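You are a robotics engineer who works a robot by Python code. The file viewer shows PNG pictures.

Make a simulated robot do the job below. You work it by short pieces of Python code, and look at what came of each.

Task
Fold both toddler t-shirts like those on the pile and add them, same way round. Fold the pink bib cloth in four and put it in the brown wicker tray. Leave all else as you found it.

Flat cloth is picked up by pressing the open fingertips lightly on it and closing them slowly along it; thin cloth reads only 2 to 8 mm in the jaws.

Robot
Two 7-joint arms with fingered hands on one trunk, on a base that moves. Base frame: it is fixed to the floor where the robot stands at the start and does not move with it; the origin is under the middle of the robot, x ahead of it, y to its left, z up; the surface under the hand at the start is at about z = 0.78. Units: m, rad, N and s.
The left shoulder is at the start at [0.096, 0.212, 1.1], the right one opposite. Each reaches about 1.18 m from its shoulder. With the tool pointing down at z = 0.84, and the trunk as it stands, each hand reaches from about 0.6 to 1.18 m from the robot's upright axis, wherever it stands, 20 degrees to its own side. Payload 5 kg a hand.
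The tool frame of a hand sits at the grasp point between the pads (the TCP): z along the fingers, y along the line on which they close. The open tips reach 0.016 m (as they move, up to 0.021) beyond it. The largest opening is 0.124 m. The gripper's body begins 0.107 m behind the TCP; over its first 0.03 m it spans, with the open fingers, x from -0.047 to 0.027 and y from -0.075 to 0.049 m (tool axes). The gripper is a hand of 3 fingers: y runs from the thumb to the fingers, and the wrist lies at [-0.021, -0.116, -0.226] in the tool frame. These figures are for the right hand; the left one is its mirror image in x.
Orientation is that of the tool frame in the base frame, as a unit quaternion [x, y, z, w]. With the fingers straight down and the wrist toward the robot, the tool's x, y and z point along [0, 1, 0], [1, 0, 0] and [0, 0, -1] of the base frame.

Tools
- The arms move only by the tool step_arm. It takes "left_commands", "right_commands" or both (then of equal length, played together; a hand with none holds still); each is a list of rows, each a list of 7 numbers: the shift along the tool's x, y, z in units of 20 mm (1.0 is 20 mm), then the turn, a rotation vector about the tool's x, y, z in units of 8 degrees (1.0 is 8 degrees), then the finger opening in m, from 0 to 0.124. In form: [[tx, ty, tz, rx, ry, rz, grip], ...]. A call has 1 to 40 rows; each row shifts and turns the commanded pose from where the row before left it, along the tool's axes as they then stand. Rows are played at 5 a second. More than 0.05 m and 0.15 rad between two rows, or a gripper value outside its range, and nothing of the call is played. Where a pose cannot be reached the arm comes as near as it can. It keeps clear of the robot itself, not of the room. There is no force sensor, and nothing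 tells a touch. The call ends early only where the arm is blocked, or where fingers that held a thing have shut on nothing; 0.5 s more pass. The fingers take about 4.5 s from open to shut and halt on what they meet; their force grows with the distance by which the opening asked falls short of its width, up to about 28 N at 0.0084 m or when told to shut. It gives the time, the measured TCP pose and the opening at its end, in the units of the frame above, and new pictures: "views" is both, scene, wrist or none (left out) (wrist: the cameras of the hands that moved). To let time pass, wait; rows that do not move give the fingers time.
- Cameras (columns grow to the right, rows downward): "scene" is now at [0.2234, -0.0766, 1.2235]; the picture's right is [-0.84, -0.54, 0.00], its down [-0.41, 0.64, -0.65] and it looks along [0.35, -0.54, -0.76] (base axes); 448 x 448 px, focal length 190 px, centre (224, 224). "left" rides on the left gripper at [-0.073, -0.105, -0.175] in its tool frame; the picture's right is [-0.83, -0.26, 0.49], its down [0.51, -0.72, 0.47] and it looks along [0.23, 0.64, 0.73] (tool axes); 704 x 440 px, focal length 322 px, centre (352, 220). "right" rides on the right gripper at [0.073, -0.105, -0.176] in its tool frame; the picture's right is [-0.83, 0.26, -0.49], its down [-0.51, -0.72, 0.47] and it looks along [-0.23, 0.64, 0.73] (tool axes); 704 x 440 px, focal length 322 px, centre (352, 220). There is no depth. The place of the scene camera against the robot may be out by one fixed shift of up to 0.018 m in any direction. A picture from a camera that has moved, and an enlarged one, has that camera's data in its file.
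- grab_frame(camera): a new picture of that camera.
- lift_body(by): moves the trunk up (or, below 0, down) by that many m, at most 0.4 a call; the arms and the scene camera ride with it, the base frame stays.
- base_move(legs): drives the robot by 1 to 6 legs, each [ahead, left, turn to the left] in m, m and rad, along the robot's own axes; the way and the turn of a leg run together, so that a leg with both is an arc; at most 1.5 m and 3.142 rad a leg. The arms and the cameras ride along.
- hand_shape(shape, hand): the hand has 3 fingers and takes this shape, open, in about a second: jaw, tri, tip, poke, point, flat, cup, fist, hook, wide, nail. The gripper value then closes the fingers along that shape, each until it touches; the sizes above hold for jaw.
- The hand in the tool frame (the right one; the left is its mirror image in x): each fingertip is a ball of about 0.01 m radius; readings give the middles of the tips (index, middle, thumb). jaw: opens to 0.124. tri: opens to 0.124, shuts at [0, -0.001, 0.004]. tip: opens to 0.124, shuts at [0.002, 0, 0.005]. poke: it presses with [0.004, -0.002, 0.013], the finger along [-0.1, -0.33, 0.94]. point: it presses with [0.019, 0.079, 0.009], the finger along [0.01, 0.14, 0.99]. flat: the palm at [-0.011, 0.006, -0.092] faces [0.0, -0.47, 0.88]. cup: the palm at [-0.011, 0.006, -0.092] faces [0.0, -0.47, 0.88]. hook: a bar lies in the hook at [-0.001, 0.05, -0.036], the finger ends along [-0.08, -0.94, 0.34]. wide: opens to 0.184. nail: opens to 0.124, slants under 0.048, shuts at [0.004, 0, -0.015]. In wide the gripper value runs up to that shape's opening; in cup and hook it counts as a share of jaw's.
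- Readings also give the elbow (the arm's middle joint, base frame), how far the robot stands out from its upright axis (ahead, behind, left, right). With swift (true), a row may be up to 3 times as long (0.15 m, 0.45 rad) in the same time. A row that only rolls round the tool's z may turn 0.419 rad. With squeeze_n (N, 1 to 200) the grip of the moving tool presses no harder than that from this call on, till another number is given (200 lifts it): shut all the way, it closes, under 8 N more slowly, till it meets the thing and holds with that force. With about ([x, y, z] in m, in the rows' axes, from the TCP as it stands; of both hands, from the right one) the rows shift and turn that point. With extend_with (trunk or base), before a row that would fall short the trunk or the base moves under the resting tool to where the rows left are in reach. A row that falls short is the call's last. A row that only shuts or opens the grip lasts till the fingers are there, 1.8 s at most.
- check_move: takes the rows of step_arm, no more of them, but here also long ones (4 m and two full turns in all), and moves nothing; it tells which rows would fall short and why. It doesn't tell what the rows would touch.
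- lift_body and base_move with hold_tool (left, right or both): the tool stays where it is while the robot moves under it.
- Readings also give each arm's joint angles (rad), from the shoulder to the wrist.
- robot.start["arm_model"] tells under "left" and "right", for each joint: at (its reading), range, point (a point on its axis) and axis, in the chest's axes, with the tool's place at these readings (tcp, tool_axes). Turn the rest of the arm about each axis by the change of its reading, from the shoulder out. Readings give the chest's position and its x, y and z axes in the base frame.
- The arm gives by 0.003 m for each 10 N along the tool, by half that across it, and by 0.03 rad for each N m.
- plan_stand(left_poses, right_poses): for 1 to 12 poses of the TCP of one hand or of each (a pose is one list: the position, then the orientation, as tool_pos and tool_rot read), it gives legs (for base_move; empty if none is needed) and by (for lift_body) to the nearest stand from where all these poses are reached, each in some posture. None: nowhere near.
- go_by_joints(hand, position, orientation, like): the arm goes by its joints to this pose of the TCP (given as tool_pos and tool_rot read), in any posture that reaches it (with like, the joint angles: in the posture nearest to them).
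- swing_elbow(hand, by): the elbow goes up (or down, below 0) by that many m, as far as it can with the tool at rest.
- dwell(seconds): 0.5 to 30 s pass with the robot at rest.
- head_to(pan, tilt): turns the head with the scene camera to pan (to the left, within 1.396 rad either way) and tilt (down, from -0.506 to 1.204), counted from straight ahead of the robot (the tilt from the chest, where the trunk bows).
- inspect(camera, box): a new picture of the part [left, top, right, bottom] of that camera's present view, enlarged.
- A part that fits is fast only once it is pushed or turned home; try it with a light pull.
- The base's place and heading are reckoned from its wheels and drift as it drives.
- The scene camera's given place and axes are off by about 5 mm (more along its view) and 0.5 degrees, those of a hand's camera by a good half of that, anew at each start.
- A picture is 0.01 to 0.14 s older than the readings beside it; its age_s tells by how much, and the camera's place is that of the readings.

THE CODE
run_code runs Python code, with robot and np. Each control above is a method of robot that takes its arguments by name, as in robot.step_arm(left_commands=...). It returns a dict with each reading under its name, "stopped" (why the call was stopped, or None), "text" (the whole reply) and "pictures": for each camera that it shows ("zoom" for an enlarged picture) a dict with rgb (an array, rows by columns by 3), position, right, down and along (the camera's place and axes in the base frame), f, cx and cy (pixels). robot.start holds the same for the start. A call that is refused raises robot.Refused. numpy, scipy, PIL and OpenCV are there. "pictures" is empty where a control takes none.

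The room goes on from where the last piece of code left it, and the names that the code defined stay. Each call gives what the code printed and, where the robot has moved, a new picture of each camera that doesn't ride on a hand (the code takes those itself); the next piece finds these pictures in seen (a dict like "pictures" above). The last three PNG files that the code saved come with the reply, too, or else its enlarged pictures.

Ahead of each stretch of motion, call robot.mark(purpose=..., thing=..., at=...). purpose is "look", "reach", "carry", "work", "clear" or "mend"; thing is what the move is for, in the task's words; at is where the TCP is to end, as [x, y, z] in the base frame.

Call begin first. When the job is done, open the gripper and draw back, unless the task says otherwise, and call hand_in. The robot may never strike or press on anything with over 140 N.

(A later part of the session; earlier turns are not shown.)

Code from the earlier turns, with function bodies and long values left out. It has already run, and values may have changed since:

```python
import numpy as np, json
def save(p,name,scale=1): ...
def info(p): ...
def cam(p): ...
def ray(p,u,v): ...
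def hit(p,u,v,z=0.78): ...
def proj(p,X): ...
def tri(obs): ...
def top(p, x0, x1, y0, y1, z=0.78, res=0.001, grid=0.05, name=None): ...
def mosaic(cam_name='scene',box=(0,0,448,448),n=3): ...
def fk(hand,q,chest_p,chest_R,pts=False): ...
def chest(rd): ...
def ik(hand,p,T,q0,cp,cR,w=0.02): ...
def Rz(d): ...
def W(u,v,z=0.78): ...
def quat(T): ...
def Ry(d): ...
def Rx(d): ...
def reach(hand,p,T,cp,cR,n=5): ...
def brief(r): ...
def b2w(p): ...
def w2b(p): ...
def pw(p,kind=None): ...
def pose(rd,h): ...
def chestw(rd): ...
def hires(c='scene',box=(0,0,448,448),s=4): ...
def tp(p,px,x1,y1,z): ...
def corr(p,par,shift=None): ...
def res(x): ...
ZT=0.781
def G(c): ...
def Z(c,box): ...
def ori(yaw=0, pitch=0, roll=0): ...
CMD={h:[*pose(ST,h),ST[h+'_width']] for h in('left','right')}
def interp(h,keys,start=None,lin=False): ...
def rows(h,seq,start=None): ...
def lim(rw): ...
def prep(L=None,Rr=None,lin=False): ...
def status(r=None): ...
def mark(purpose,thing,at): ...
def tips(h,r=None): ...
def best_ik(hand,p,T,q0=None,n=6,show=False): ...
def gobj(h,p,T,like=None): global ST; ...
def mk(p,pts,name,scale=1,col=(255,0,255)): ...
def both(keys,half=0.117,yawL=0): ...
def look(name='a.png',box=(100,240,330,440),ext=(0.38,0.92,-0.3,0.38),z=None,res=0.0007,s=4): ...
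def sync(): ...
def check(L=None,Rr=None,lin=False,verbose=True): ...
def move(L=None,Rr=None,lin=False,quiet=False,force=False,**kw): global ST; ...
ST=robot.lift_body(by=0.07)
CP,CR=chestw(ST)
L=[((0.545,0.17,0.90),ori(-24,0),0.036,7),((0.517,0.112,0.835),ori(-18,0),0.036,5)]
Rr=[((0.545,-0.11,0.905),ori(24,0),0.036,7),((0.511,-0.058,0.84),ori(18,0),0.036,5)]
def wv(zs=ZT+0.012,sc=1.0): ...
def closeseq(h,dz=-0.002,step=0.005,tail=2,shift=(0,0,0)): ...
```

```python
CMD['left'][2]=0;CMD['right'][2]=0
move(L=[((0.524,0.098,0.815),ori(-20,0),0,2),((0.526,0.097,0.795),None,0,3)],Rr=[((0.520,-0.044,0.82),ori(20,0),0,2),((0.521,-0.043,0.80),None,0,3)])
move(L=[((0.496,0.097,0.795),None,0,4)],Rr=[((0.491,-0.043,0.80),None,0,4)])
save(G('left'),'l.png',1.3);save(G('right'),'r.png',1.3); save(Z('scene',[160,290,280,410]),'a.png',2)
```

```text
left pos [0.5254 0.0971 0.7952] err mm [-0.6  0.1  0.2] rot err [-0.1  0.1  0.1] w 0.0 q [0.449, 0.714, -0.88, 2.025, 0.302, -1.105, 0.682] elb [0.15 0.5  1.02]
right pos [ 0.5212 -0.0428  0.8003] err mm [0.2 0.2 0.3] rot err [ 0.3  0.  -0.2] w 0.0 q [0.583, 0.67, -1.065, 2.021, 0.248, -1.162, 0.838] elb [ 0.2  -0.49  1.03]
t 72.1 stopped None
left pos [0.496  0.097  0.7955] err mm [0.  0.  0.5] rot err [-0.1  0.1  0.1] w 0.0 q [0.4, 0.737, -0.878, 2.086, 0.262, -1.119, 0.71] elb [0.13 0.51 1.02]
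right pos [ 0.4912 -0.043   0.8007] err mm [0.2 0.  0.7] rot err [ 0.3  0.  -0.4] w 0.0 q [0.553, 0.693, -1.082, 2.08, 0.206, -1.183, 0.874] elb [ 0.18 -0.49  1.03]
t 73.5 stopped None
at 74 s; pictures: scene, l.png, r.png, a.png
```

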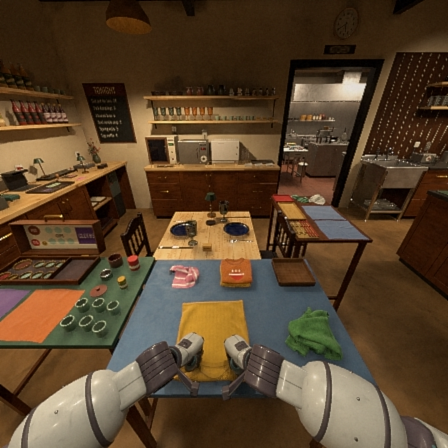

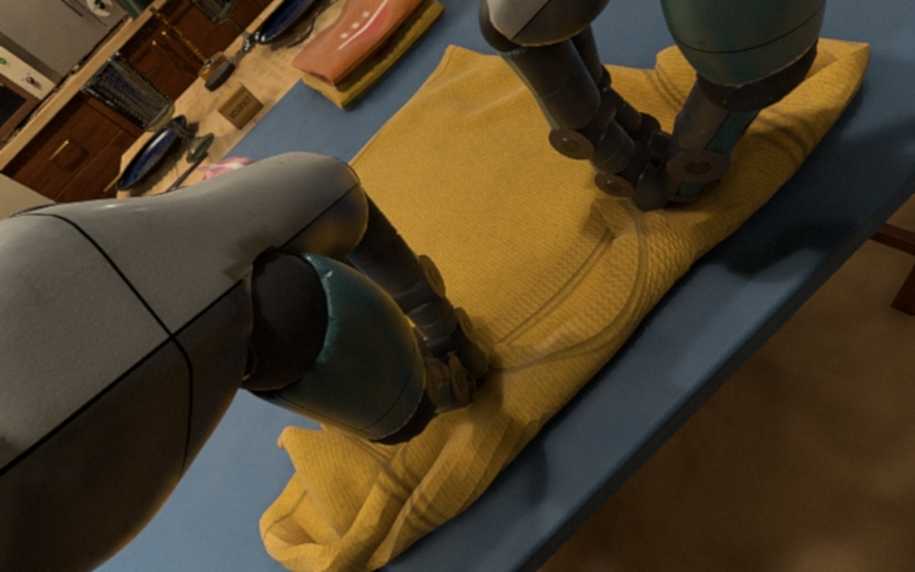

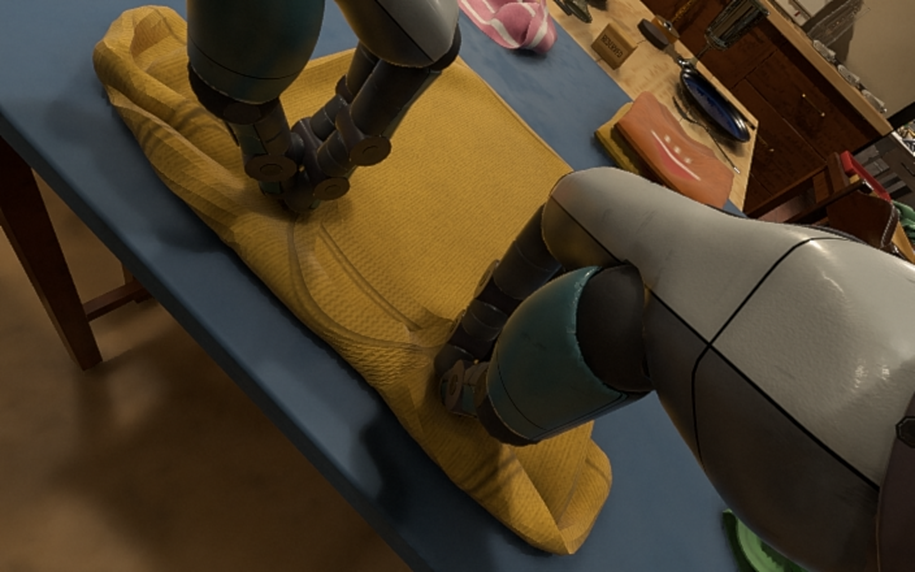

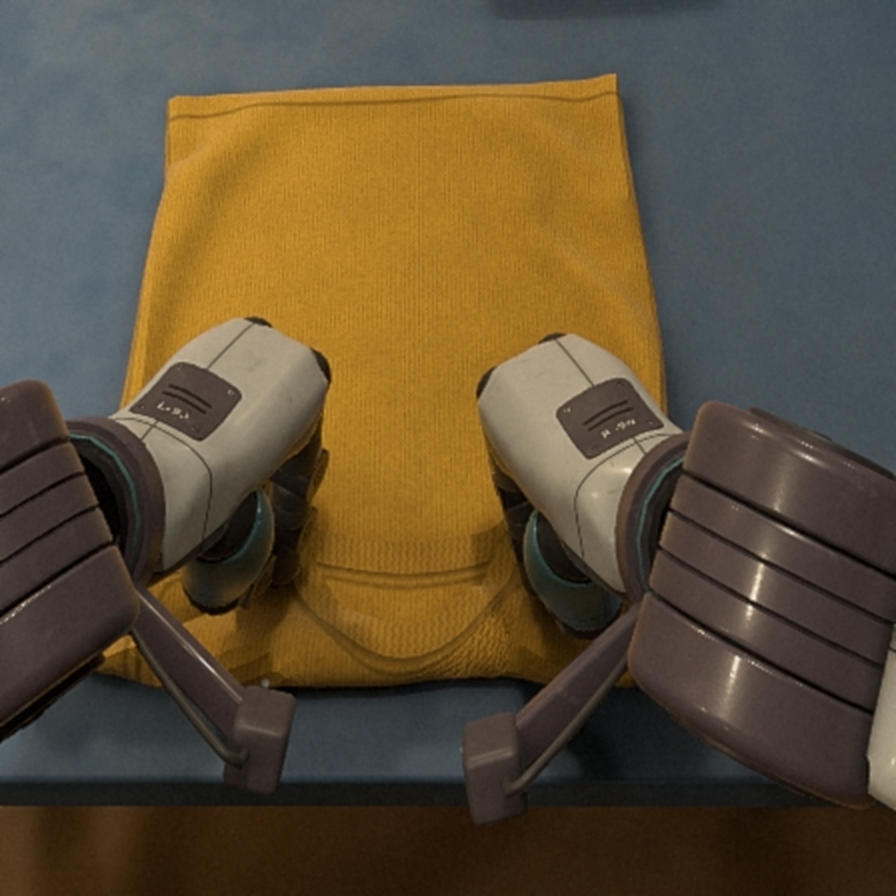

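```python
def spread(h,F,yaw,g,z,pitch=0):
    d=Rz(yaw)@np.array([1.,0,0]); p=np.array([F[0],F[1],z])-d*(g/2+0.01); return (p,ori(yaw,pitch),g)
FL=(0.487+0.04*np.cos(np.radians(12)),0.117-0.04*np.sin(np.radians(12))); FR=(0.481+0.04*np.cos(np.radians(12)),-0.067+0.04*np.sin(np.radians(12)))
a=spread('left',FL,-12,0.02,0.793); b=spread('right',FR,12,0.02,0.798)
up=np.array([0,0,0.028])
L=[((0.496,0.098,0.82),None,0,2),(a[0]+up,a[1],0.02,4),(a[0],a[1],0.02,4)]
Rr=[((0.491,-0.044,0.825),None,0,2),(b[0]+up,b[1],0.02,4),(b[0],b[1],0.02,4)]
move(L,Rr)
gs=np.arange(0.025,0.0701,0.005)
move([spread('left',FL,-12,g,0.7932,1.5*(g-0.02)/0.08) for g in gs],[spread('right',FR,12,g,0.7982,1.5*(g-0.02)/0.08) for g in gs])
save(G('left'),'l.png',1.3);save(G('right'),'r.png',1.3); save(Z('scene',[160,290,280,410]),'a.png',2)
```

```text
left pos [0.5069 0.1123 0.7949] err mm [ 0.4 -0.6  1.9] rot err [ 0.1  0.1 -0. ] w 0.0197 q [0.38, 0.717, -0.848, 2.073, 0.199, -1.182, 0.813] elb [0.12 0.5  1.02]
right pos [ 0.5006 -0.063   0.7983] err mm [ 0.  -0.2  0.3] rot err [0.  0.  0.2] w 0.0205 q [0.524, 0.691, -1.047, 2.073, 0.157, -1.237, 0.967] elb [ 0.17 -0.49  1.02]
t 76.1 stopped None
left pos [0.4823 0.117  0.7946] err mm [ 0.2 -1.   1.4] rot err [0.2 0.4 0.1] w 0.0718 q [0.33, 0.744, -0.841, 2.124, 0.159, -1.176, 0.84] elb [0.1  0.51 1.02]
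right pos [ 0.4764 -0.0678  0.7989] err mm [0.3 0.3 0.7] rot err [-0.1 -0.1  0.2] w 0.0721 q [0.478, 0.716, -1.047, 2.126, 0.105, -1.241, 0.991] elb [ 0.15 -0.5   1.02]
t 78.7 stopped None
at 79 s; pictures: scene, l.png, r.png, a.png
```

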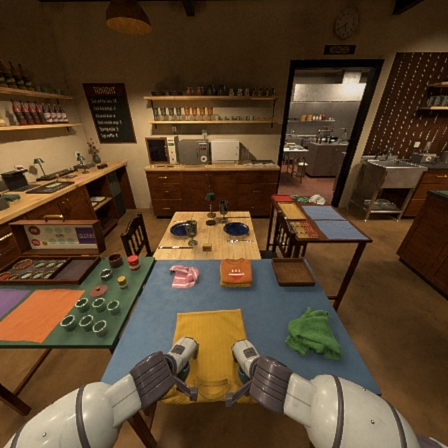

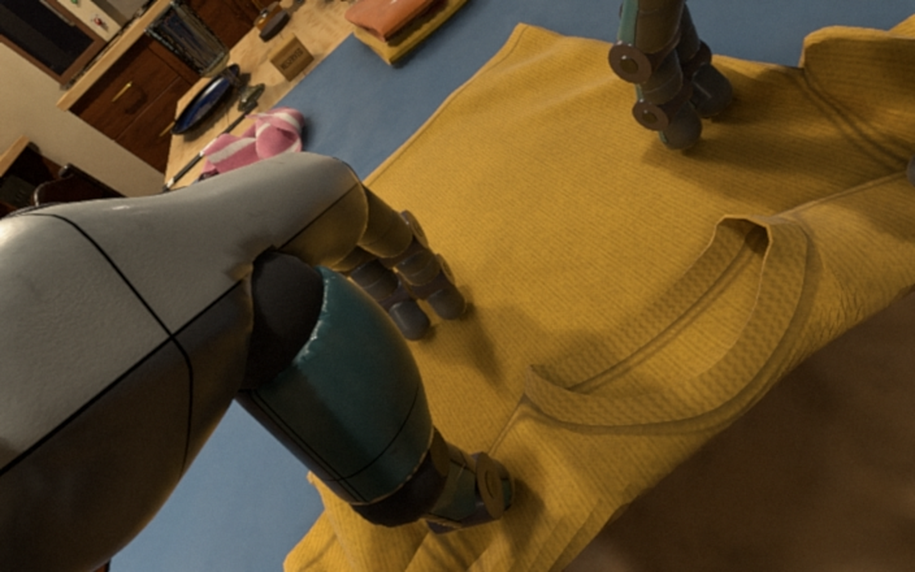

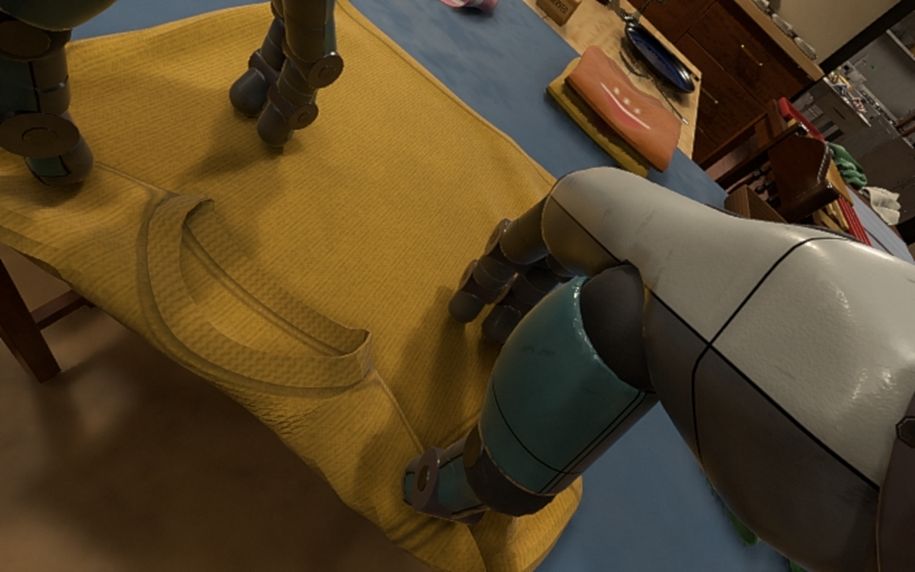

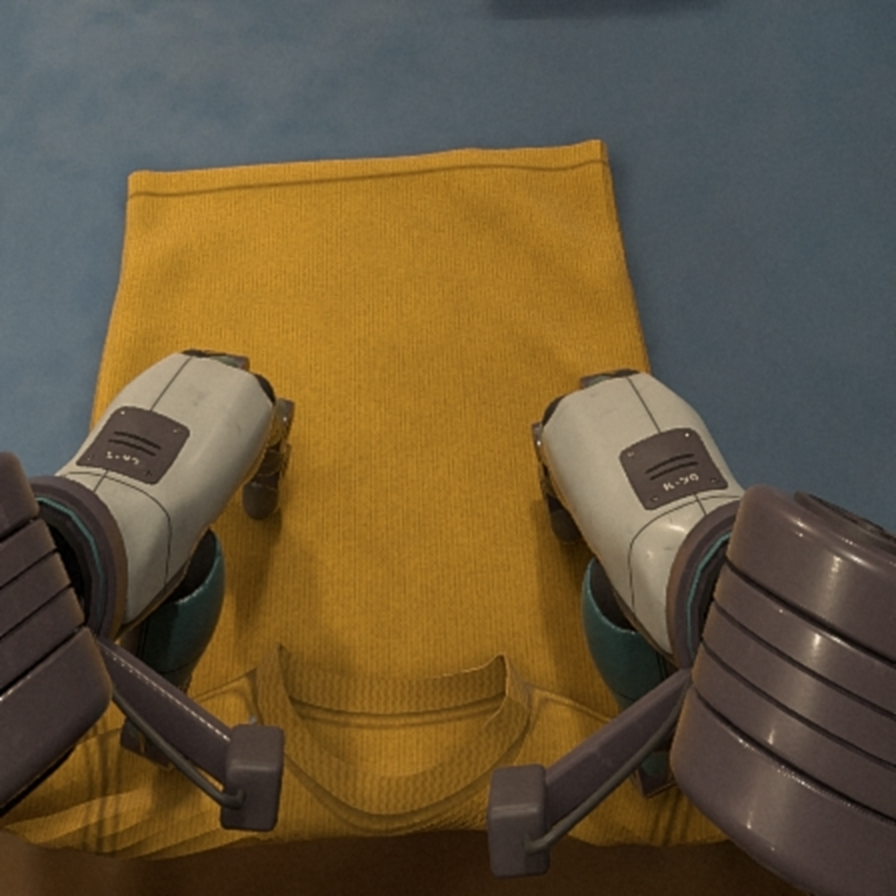

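```python
def fingerpose(F,zc,yaw,pitch,g):
    # F: xy of finger contact; zc: TCP z of a level hand for that press
    T=ori(yaw,pitch); tip=np.array([0,g/2+0.0105,0.005]); return (np.array([F[0],F[1],zc-0.005])-T@tip,T,g)
FL=tips('left')[:2].mean(0); FR=tips('right')[:2].mean(0); print(FL,FR)
def fp(h,F,zc,pitch,g,n): 
    return (*fingerpose(F,zc,-12 if h=='left' else 12,pitch,g),n)
move([fp('left',FL,0.791,-9,0.07,3)],[fp('right',FR,0.7955,-9,0.07,3)])
FL2=FL+np.array([-0.06,0,0]);FR2=FR+np.array([-0.066,0,0])
move([fp('left',FL2,0.791,-9,0.07,7)],[fp('right',FR2,0.7955,-9,0.07,7)])
save(G('left'),'l.png',1.3);save(G('right'),'r.png',1.3); save(Z('scene',[140,300,288,448]),'a.png',2)
```

```text
[0.52620504 0.11113502 0.78976728] [ 0.52056874 -0.0617212   0.79471672]
left pos [0.4839 0.1199 0.7992] err mm [ 0.9 -0.4  1.1] rot err [-0.1 -0.   0.1] w 0.0583 q [0.426, 0.726, -0.853, 2.084, 0.354, -1.314, 0.782] elb [0.14 0.51 1.02]
right pos [ 0.4774 -0.0708  0.8025] err mm [ 0.1  0.1 -0.1] rot err [-0.   0.2  0.1] w 0.0524 q [0.555, 0.686, -1.03, 2.08, 0.328, -1.365, 0.916] elb [ 0.19 -0.49  1.03]
t 79.9 stopped None
left pos [0.4245 0.1194 0.8003] err mm [ 1.5 -0.9  2.2] rot err [-0.2 -0.3  0.1] w 0.0694 q [0.33, 0.771, -0.859, 2.203, 0.278, -1.332, 0.843] elb [0.1  0.52 1.02]
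right pos [ 0.4114 -0.0707  0.8036] err mm [0.  0.2 1. ] rot err [ 0.  0. -0.] w 0.0707 q [0.475, 0.731, -1.063, 2.21, 0.239, -1.403, 0.986] elb [ 0.15 -0.51  1.03]
t 82.6 stopped None
at 85 s; pictures: scene, l.png, r.png, a.png
```

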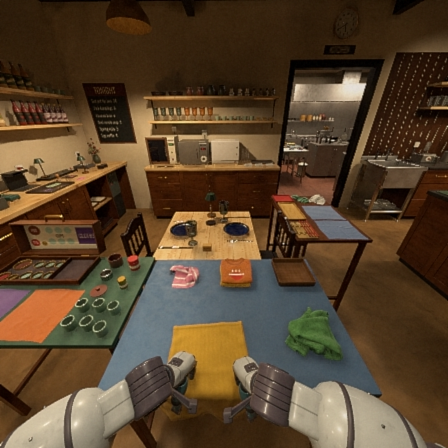

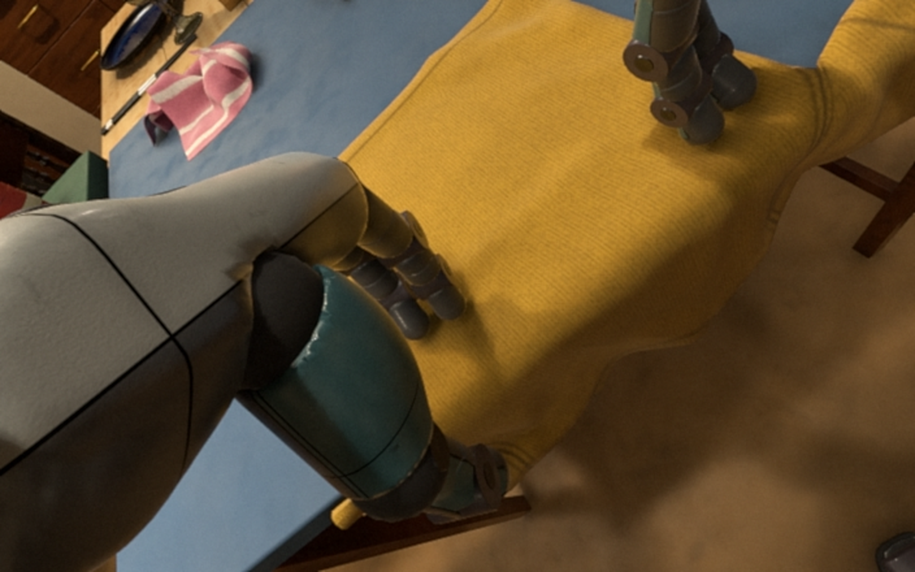

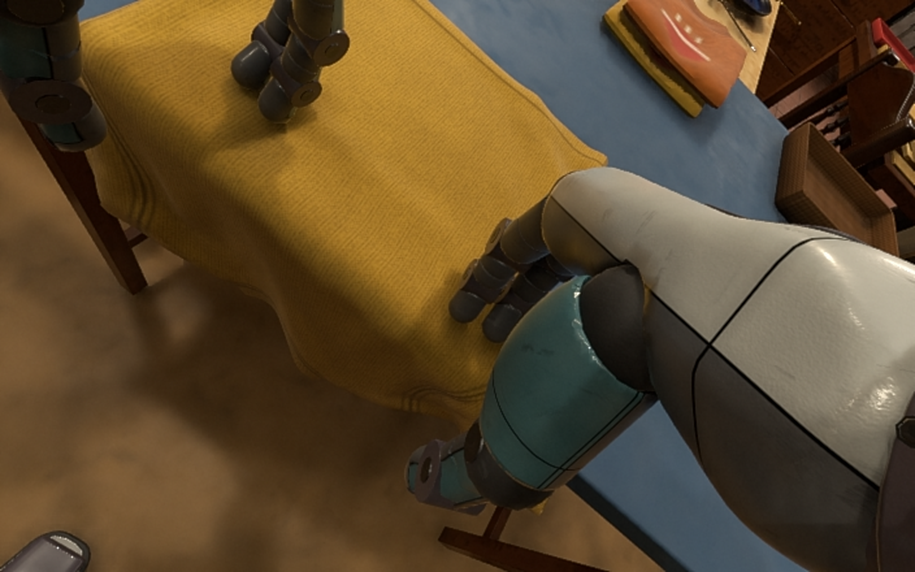

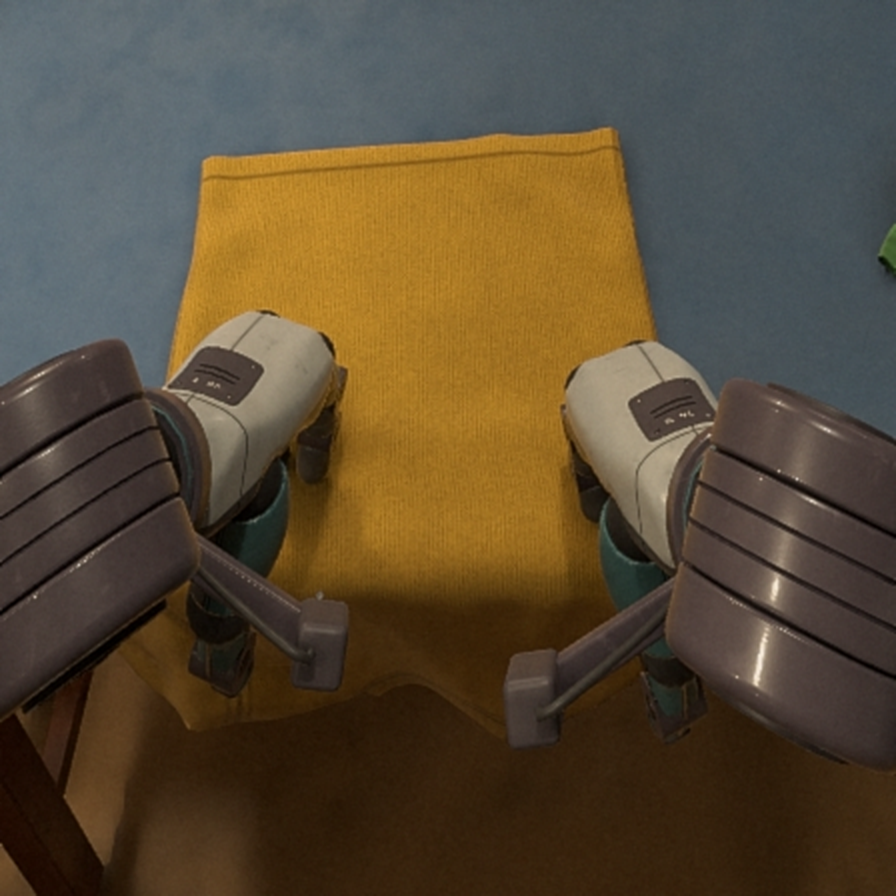

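```python
FL3=FL2+np.array([0.11,0,0]);FR3=FR2+np.array([0.10,0,0])
move([fp('left',FL3,0.7915,-11,0.07,12)],[fp('right',FR3,0.7955,-11,0.07,12)])
save(G('left'),'l.png',1.3);save(G('right'),'r.png',1.3); save(Z('scene',[130,270,300,440]),'a.png',2)
```

```text
left pos [0.5342 0.1191 0.8012] err mm [ 0.8 -1.2  1.1] rot err [-0.  -0.3 -0.2] w 0.0697 q [0.515, 0.672, -0.843, 1.97, 0.433, -1.33, 0.707] elb [0.18 0.49 1.02]
right pos [ 0.5123 -0.0704  0.8053] err mm [0.5 0.4 1.2] rot err [0.2 0.1 0. ] w 0.071 q [0.613, 0.653, -1.012, 2.002, 0.408, -1.37, 0.864] elb [ 0.21 -0.48  1.03]
t 87.7 stopped None
at 88 s; pictures: scene, l.png, r.png, a.png
```

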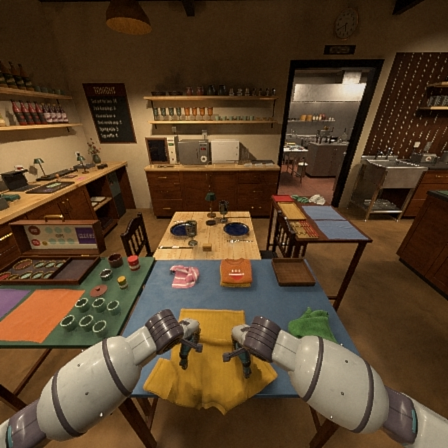

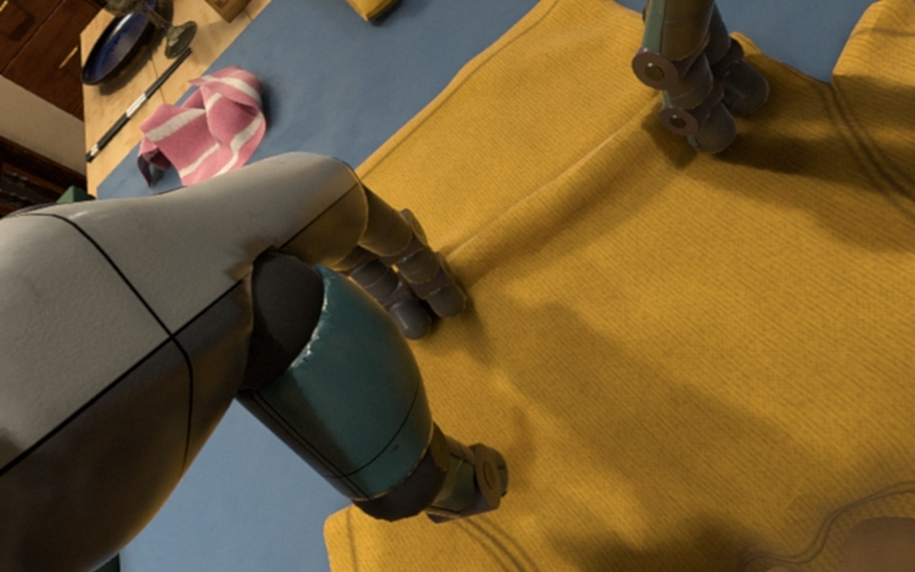

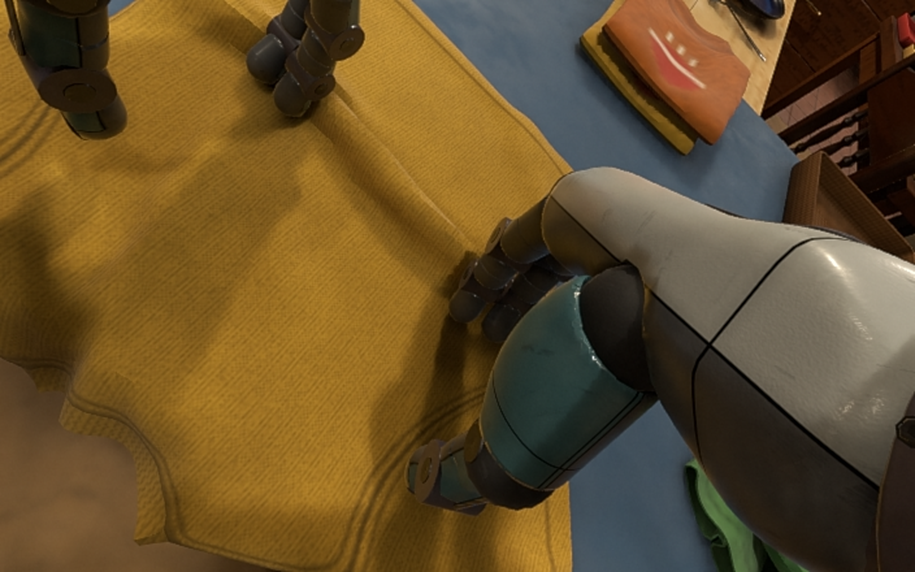

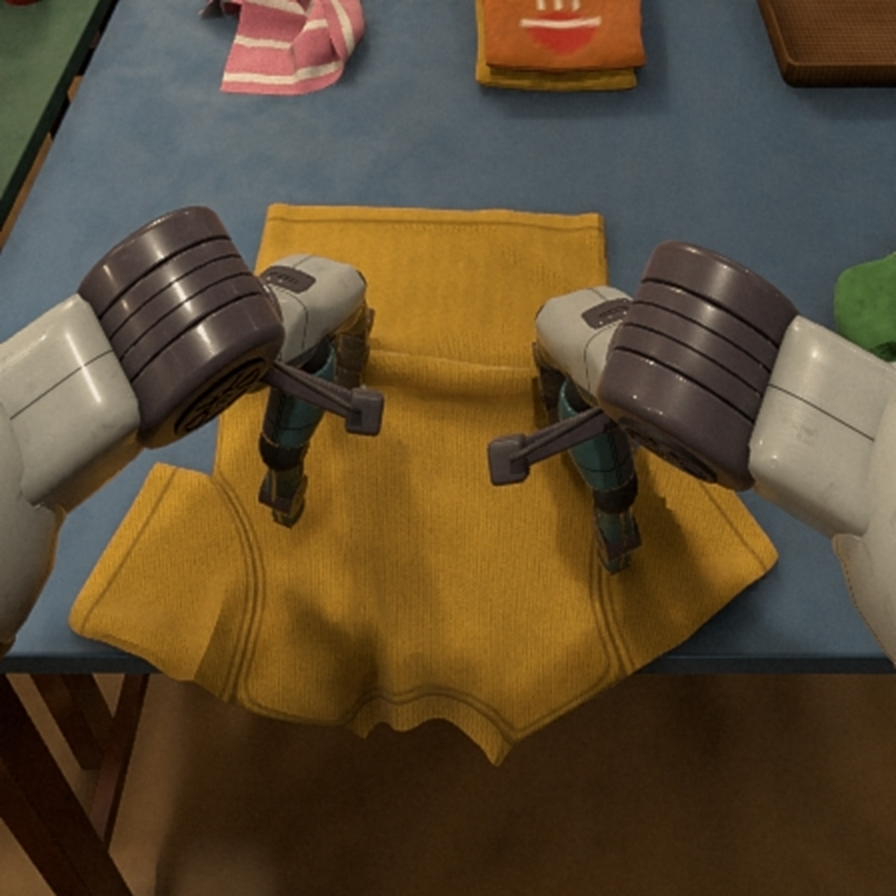

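```python
Sp=look()
```

```text
at 88 s; pictures: a.png
```

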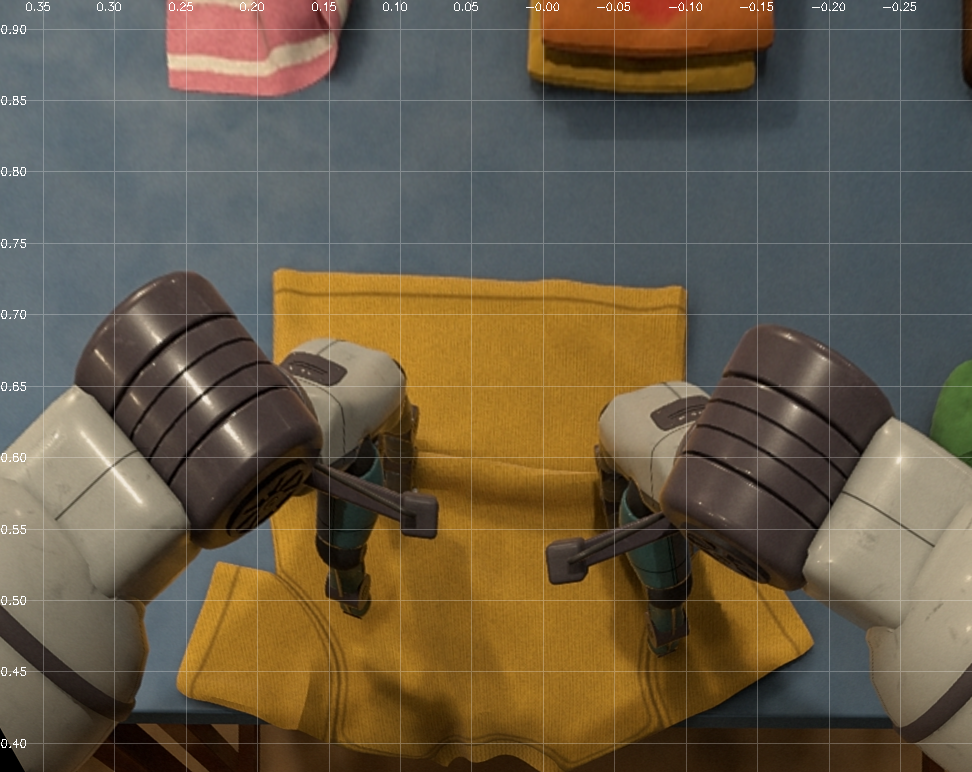

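```python
FL4=np.array([0.713,0.157]);FR4=np.array([0.703,-0.068])
mid=lambda a,b,t: np.array(a[:2])*(1-t)+np.array(b[:2])*t
L=[fp('left',FL3,0.815,-11,0.065,2),fp('left',mid(FL3,FL4,0.5),0.84,-10,0.055,3),fp('left',FL4,0.812,-8,0.05,3),fp('left',FL4,0.7905,-8,0.05,3)]
Rr=[fp('right',FR3,0.82,-11,0.065,2),fp('right',mid(FR3,FR4,0.5),0.845,-10,0.055,3),fp('right',FR4,0.817,-8,0.05,3),fp('right',FR4,0.7952,-8,0.05,3)]
move(L,Rr)
FL5=FL4+np.array([0.098,0.003]);FR5=FR4+np.array([0.108,-0.005])
move([fp('left',FL5,0.7902,-8,0.05,10)],[fp('right',FR5,0.7952,-8,0.05,10)])
Sp=look()
```

```text
left pos [0.6796 0.1639 0.7975] err mm [ 0.4 -0.3  2.1] rot err [-0.2 -0.2 -0.2] w 0.05 q [0.675, 0.6, -0.801, 1.627, 0.552, -1.166, 0.503] elb [0.24 0.46 1.04]
right pos [ 0.6691 -0.0742  0.8021] err mm [-0.2  1.   2. ] rot err [-0.   0.1  0.1] w 0.0494 q [0.78, 0.527, -0.984, 1.637, 0.497, -1.215, 0.691] elb [ 0.28 -0.43  1.05]
t 90.9 stopped None
left pos [0.7778 0.1662 0.7976] err mm [ 0.5 -0.9  2.5] rot err [-0.2 -0.5 -0.2] w 0.05 q [0.824, 0.476, -0.801, 1.323, 0.609, -1.1, 0.356] elb [0.31 0.41 1.06]
right pos [ 0.7773 -0.0786  0.8022] err mm [0.  1.5 2.1] rot err [ 0.  -0.   0.2] w 0.05 q [0.918, 0.407, -0.974, 1.306, 0.59, -1.112, 0.529] elb [ 0.34 -0.38  1.07]
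t 93.4 stopped None
at 93 s; pictures: scene, a.png
```

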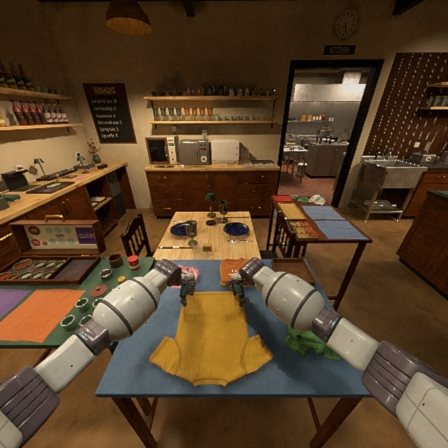

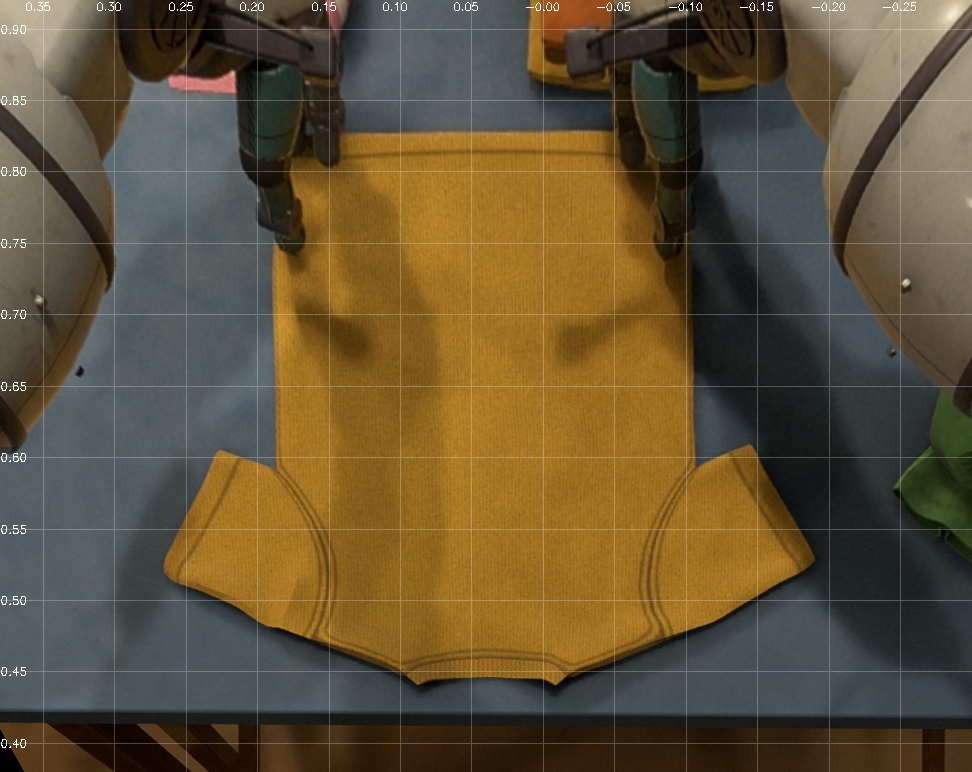

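```python
ZC={'left':0.7925,'right':0.7972}   # told TCP z at which a level hand meets the table
mark('reach','yellow toddler t-shirt, left side',(0.555,0.222,0.80))
L=[((0.777,0.167,0.825),ori(-14,-6),0.045,2),((0.785,0.168,0.86),ori(-50,0),0.035,6),((0.797,0.1665,0.82),ori(-85,0),0.035,8)]
Rr=[((0.772,-0.078,0.83),ori(14,-6),0.045,2),((0.63,0.04,0.885),ori(52,0),0.04,6),((0.557,0.222,0.825),ori(88,0),0.04,8)]
move(L,Rr); wv(ZT+0.004,1.3)
```

```text
left pos [0.7974 0.1663 0.8185] err mm [ 0.4 -0.2 -1.5] rot err [-0.2  0.2  0.1] w 0.0375 q [1.042, 0.389, -0.826, 0.834, 1.475, -1.279, -1.361] elb [0.38 0.37 1.12]
right pos [0.5584 0.2239 0.8249] err mm [ 1.4  1.9 -0.1] rot err [-0.   0.2  0.1] w 0.04 q [0.962, 0.215, -1.26, 1.478, 1.126, -1.011, -0.478] elb [ 0.37 -0.28  1.06]
t 97.8 stopped None
at 98 s; pictures: scene, l.png, r.png
```

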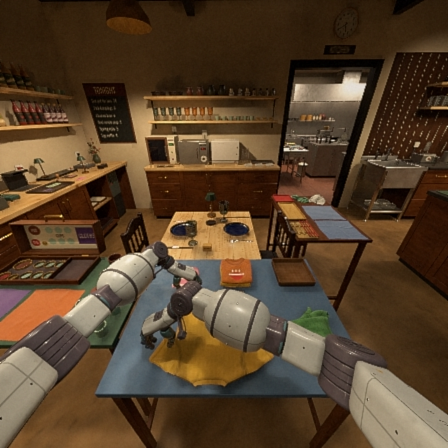

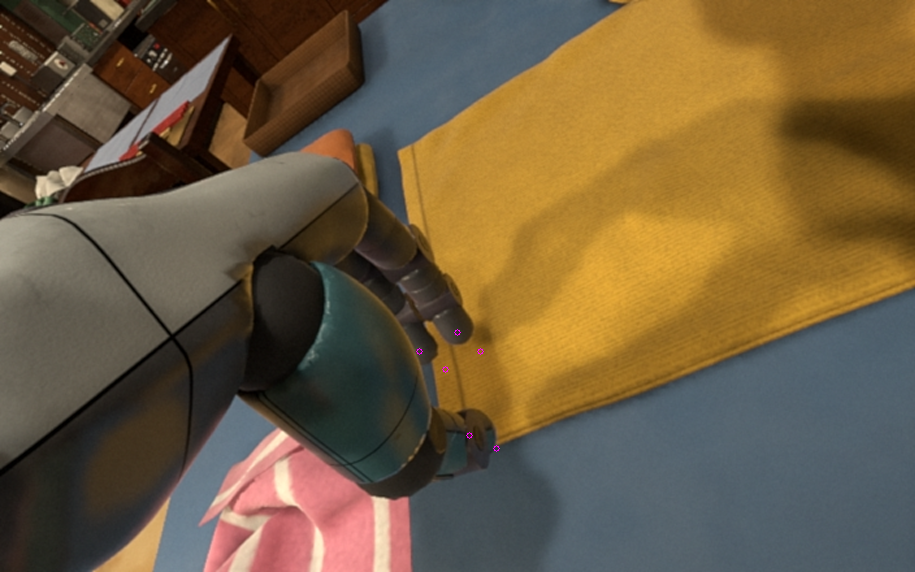

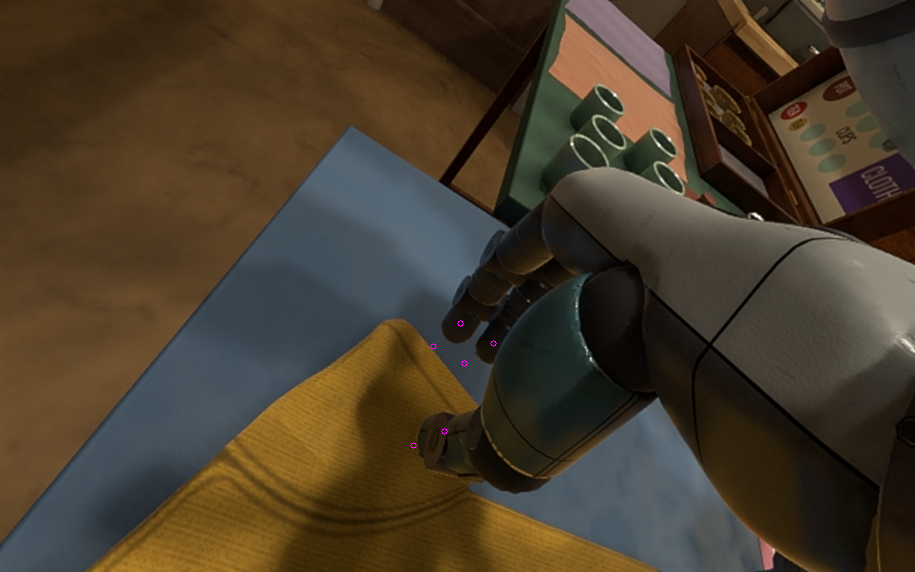

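```python
def errz(h): return pose(ST,h)[0][2]-CMD[h][0][2]
def press(tg,n=3,want=0.0016):
    # tg: {hand:(x,y,z)}; goes down, then trims till the arm gives by about `want`
    base={h:float(np.clip(errz(h),-0.0012,0.0012)) for h in tg}
    move(**{('L' if h=='left' else 'Rr'):[(p,None,None,n)] for h,p in tg.items()},quiet=True)
    for it in range(4):
        adj={}
        for h in tg:
            e=errz(h)-base[h]
            if e<0.0007: adj[h]=-0.0025
            elif e>want+0.002: adj[h]=e-want
        print({h:(round(CMD[h][0][2],4),round((errz(h)-base[h])*1000,1)) for h in tg})
        if not adj: break
        move(**{('L' if h=='left' else 'Rr'):[(CMD[h][0]+[0,0,d],None,None,1)] for h,d in adj.items()},quiet=True)
def closeseq(h,dz=-0.0015,step=0.005,shift=(0,0,0),last=0.0):
    p,T,g=CMD[h]
    gs=list(np.arange(g-step,0.0115,-step)); n=len(gs)
    out=[(np.array(p)+(np.array(shift)+np.array([0,0,dz]))*(i+1)/n,T,float(x)) for i,x in enumerate(gs)]
    return out+[(out[-1][0],T,last)]*3
def pinch(shifts,dz=-0.0015):
    sq={h:closeseq(h,dz,shift=s) for h,s in shifts.items()}
    n=max(len(s) for s in sq.values())
    for h in sq: sq[h]=[tuple(CMD[h])]*(n-len(sq[h]))+sq[h]
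    move(**{('L' if h=='left' else 'Rr'):s for h,s in sq.items()})
    for h in shifts: print(h,ST[h+'_fingertips'])
press({'left':(0.799,0.165,0.7915),'right':(0.557,0.218,0.7955)})
pinch({'left':(0,-0.010,0),'right':(0,-0.012,0)})
save(G('left'),'l.png',1.3);save(G('right'),'r.png',1.3)
```

```text
{'left': (np.float64(0.7915), np.float64(3.4)), 'right': (np.float64(0.7955), np.float64(1.0))}
left pos [0.7997 0.1542 0.7931] err mm [ 0.7 -0.8  3.1] rot err [-0.2  0.1  0.1] w 0.0073 q [1.04, 0.34, -0.82, 0.75, 1.466, -1.253, -1.414] elb [0.39 0.35 1.11]
right pos [0.557  0.2085 0.7961] err mm [-0.   2.5  2.1] rot err [-0.   0.2  0.1] w 0.0051 q [0.93, 0.234, -1.262, 1.454, 1.131, -0.977, -0.529] elb [ 0.36 -0.29  1.05]
t 101.3 stopped None
left [[-0.0089, 0.0123, 0.0045], [0.0147, 0.0074, 0.002], [-0.0019, -0.0061, 0.001]]
right [[0.0071, 0.0125, 0.0041], [-0.015, 0.008, 0.0034], [0.0007, -0.0026, -0.0002]]
at 102 s; pictures: scene, l.png, r.png
```

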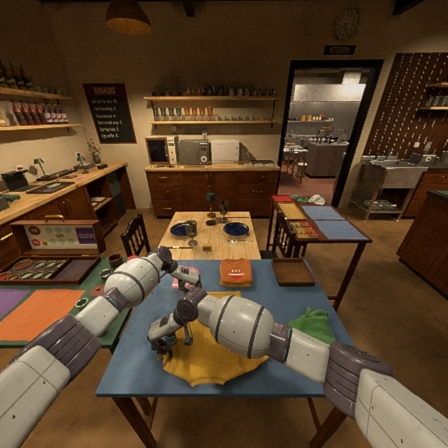

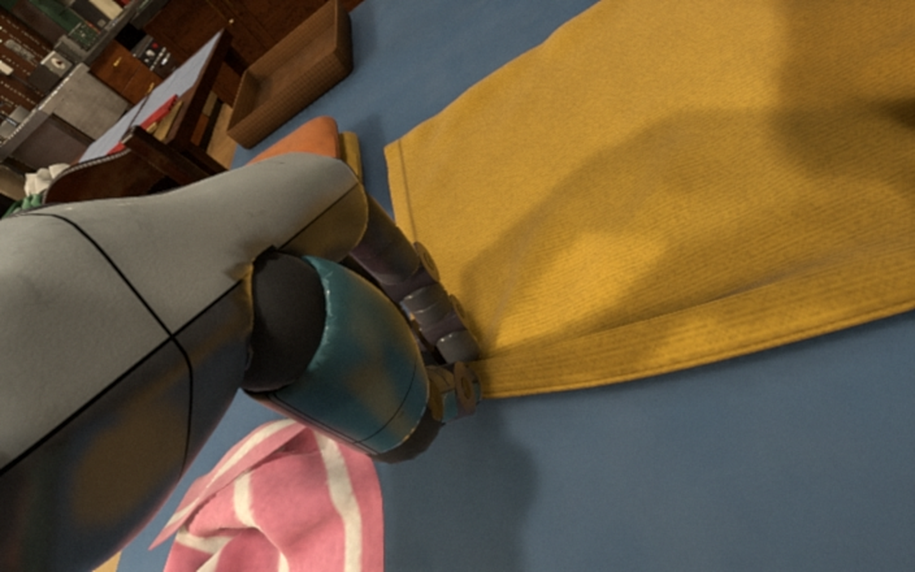

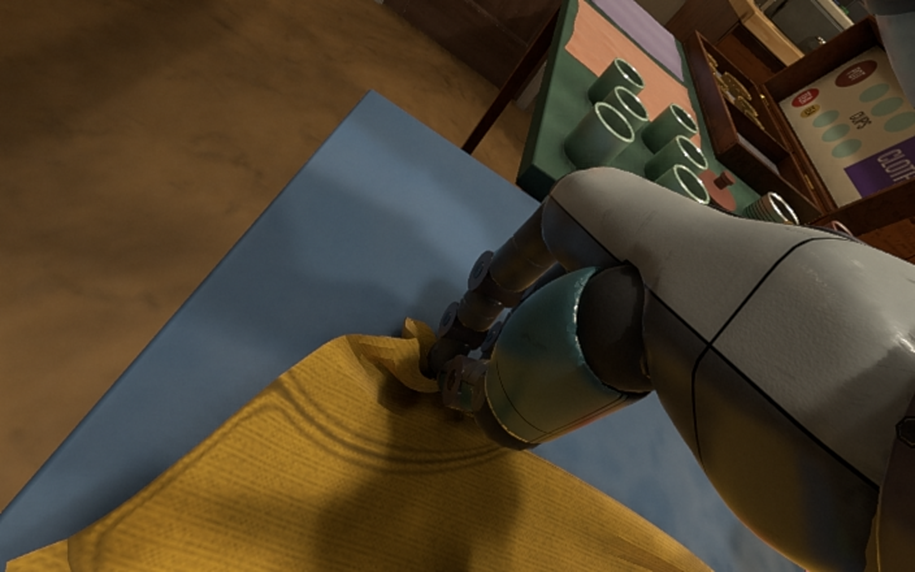

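```python
def arc(p0,p1,hgt,yaw,pit0,pit1,ths,yaw1=None):
    out=[]
    for th in ths:
        s=(1-np.cos(np.radians(th)))/2
        p=np.array(p0)*(1-s)+np.array(p1)*s; p[2]+=hgt*np.sin(np.radians(th))
        k=th/180
        out.append((p,ori(yaw if yaw1 is None else yaw+(yaw1-yaw)*k,pit0+(pit1-pit0)*k),0.0))
    return out
mark('work','yellow toddler t-shirt, fold left side in',(0.557,0.048,0.815))
ths=np.linspace(0,180,15)[1:]
La=arc((0.799,0.155,0.794),(0.799,0.085,0.809),0.032,-85,0,-42,ths)
Ra=arc((0.557,0.206,0.798),(0.557,0.046,0.814),0.066,88,0,36,ths)
move(La[:12],Ra[:12])
save(G('left'),'l.png',1.3);save(G('right'),'r.png',1.3); Sp=look()
```

```text
left pos [0.7989 0.0865 0.821 ] err mm [-0.1 -2.  -1.1] rot err [-0.2  0.2  0.2] w 0.0008 q [1.218, 0.143, -1.185, 0.731, 1.044, -1.395, -0.944] elb [0.44 0.25 1.16]
right pos [0.5569 0.0552 0.8425] err mm [-0.1  1.3  0.7] rot err [-0.2 -0.   0.1] w 0.0014 q [0.644, 0.56, -0.901, 1.607, 1.803, -0.84, -1.244] elb [ 0.23 -0.44  1.02]
t 105.1 stopped None
at 106 s; pictures: scene, l.png, r.png, a.png
```

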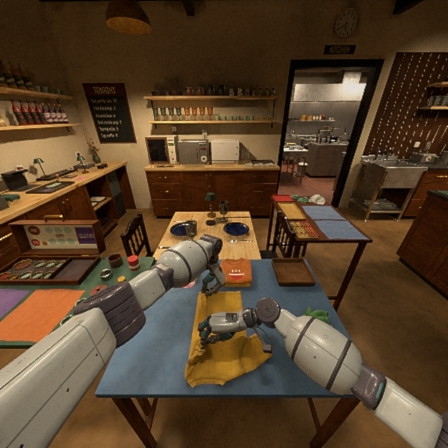

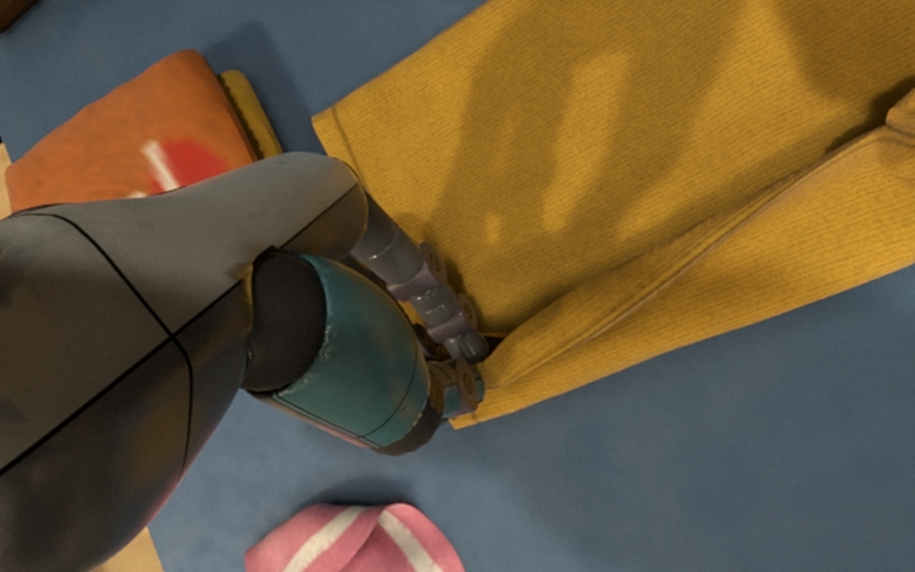

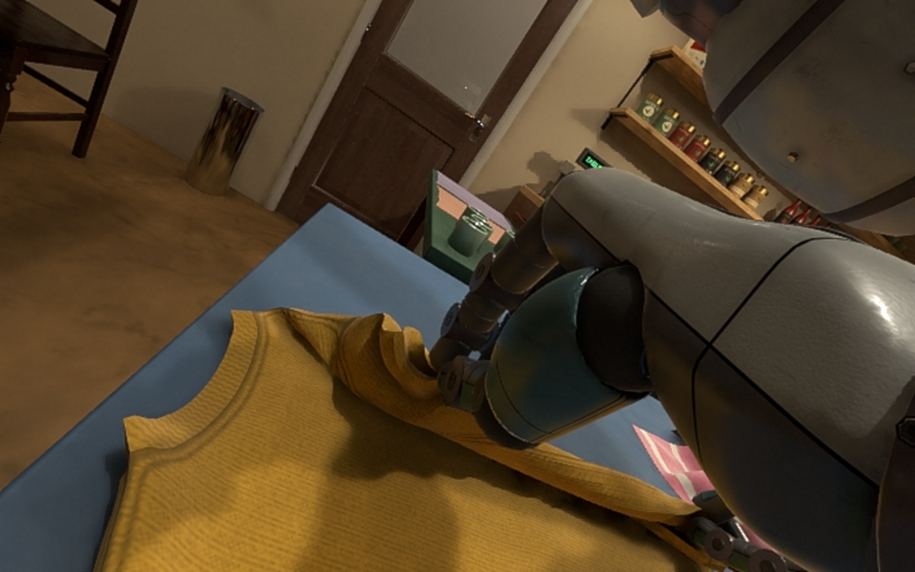

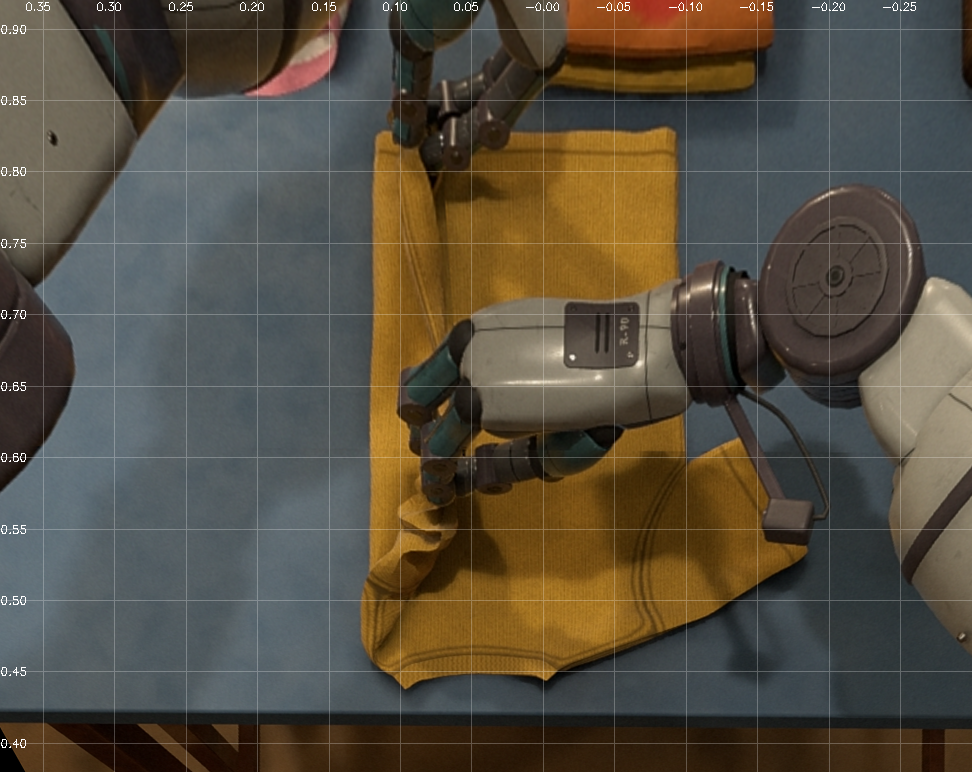

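```python
move([((0.799,0.096,0.809),ori(-85,-42),0,3)],[((0.557,0.059,0.813),ori(88,36),0,3)],quiet=True)
mark('clear','yellow toddler t-shirt',(0.56,-0.05,0.92))
L=[((0.799,0.094,0.810),None,0.016,3),((0.799,0.075,0.815),None,0.03,3),((0.799,0.045,0.825),ori(-85,-40),0.035,3),((0.79,0.04,0.87),ori(-80,-25),0.04,3)]
Rr=[((0.557,0.057,0.814),None,0.016,3),((0.557,0.036,0.819),None,0.03,3),((0.557,0.0,0.829),ori(88,34),0.035,3),((0.565,-0.04,0.88),ori(80,22),0.035,3)]
move(L,Rr)
save(G('left'),'l.png',1.3);save(G('right'),'r.png',1.3); Sp=look()
```

```text
left pos [0.7895 0.0384 0.8681] err mm [-0.5 -1.6 -1.9] rot err [0.2 0.  0. ] w 0.0389 q [1.197, 0.209, -1.101, 0.929, 1.119, -1.388, -0.803] elb [0.43 0.28 1.16]
right pos [ 0.5649 -0.0381  0.8799] err mm [-0.1  1.9 -0.1] rot err [-0.1  0.1  0.1] w 0.0329 q [0.691, 0.761, -0.922, 1.777, 1.663, -0.782, -0.955] elb [ 0.22 -0.52  1.08]
t 111.4 stopped None
at 111 s; pictures: scene, l.png, r.png, a.png
```

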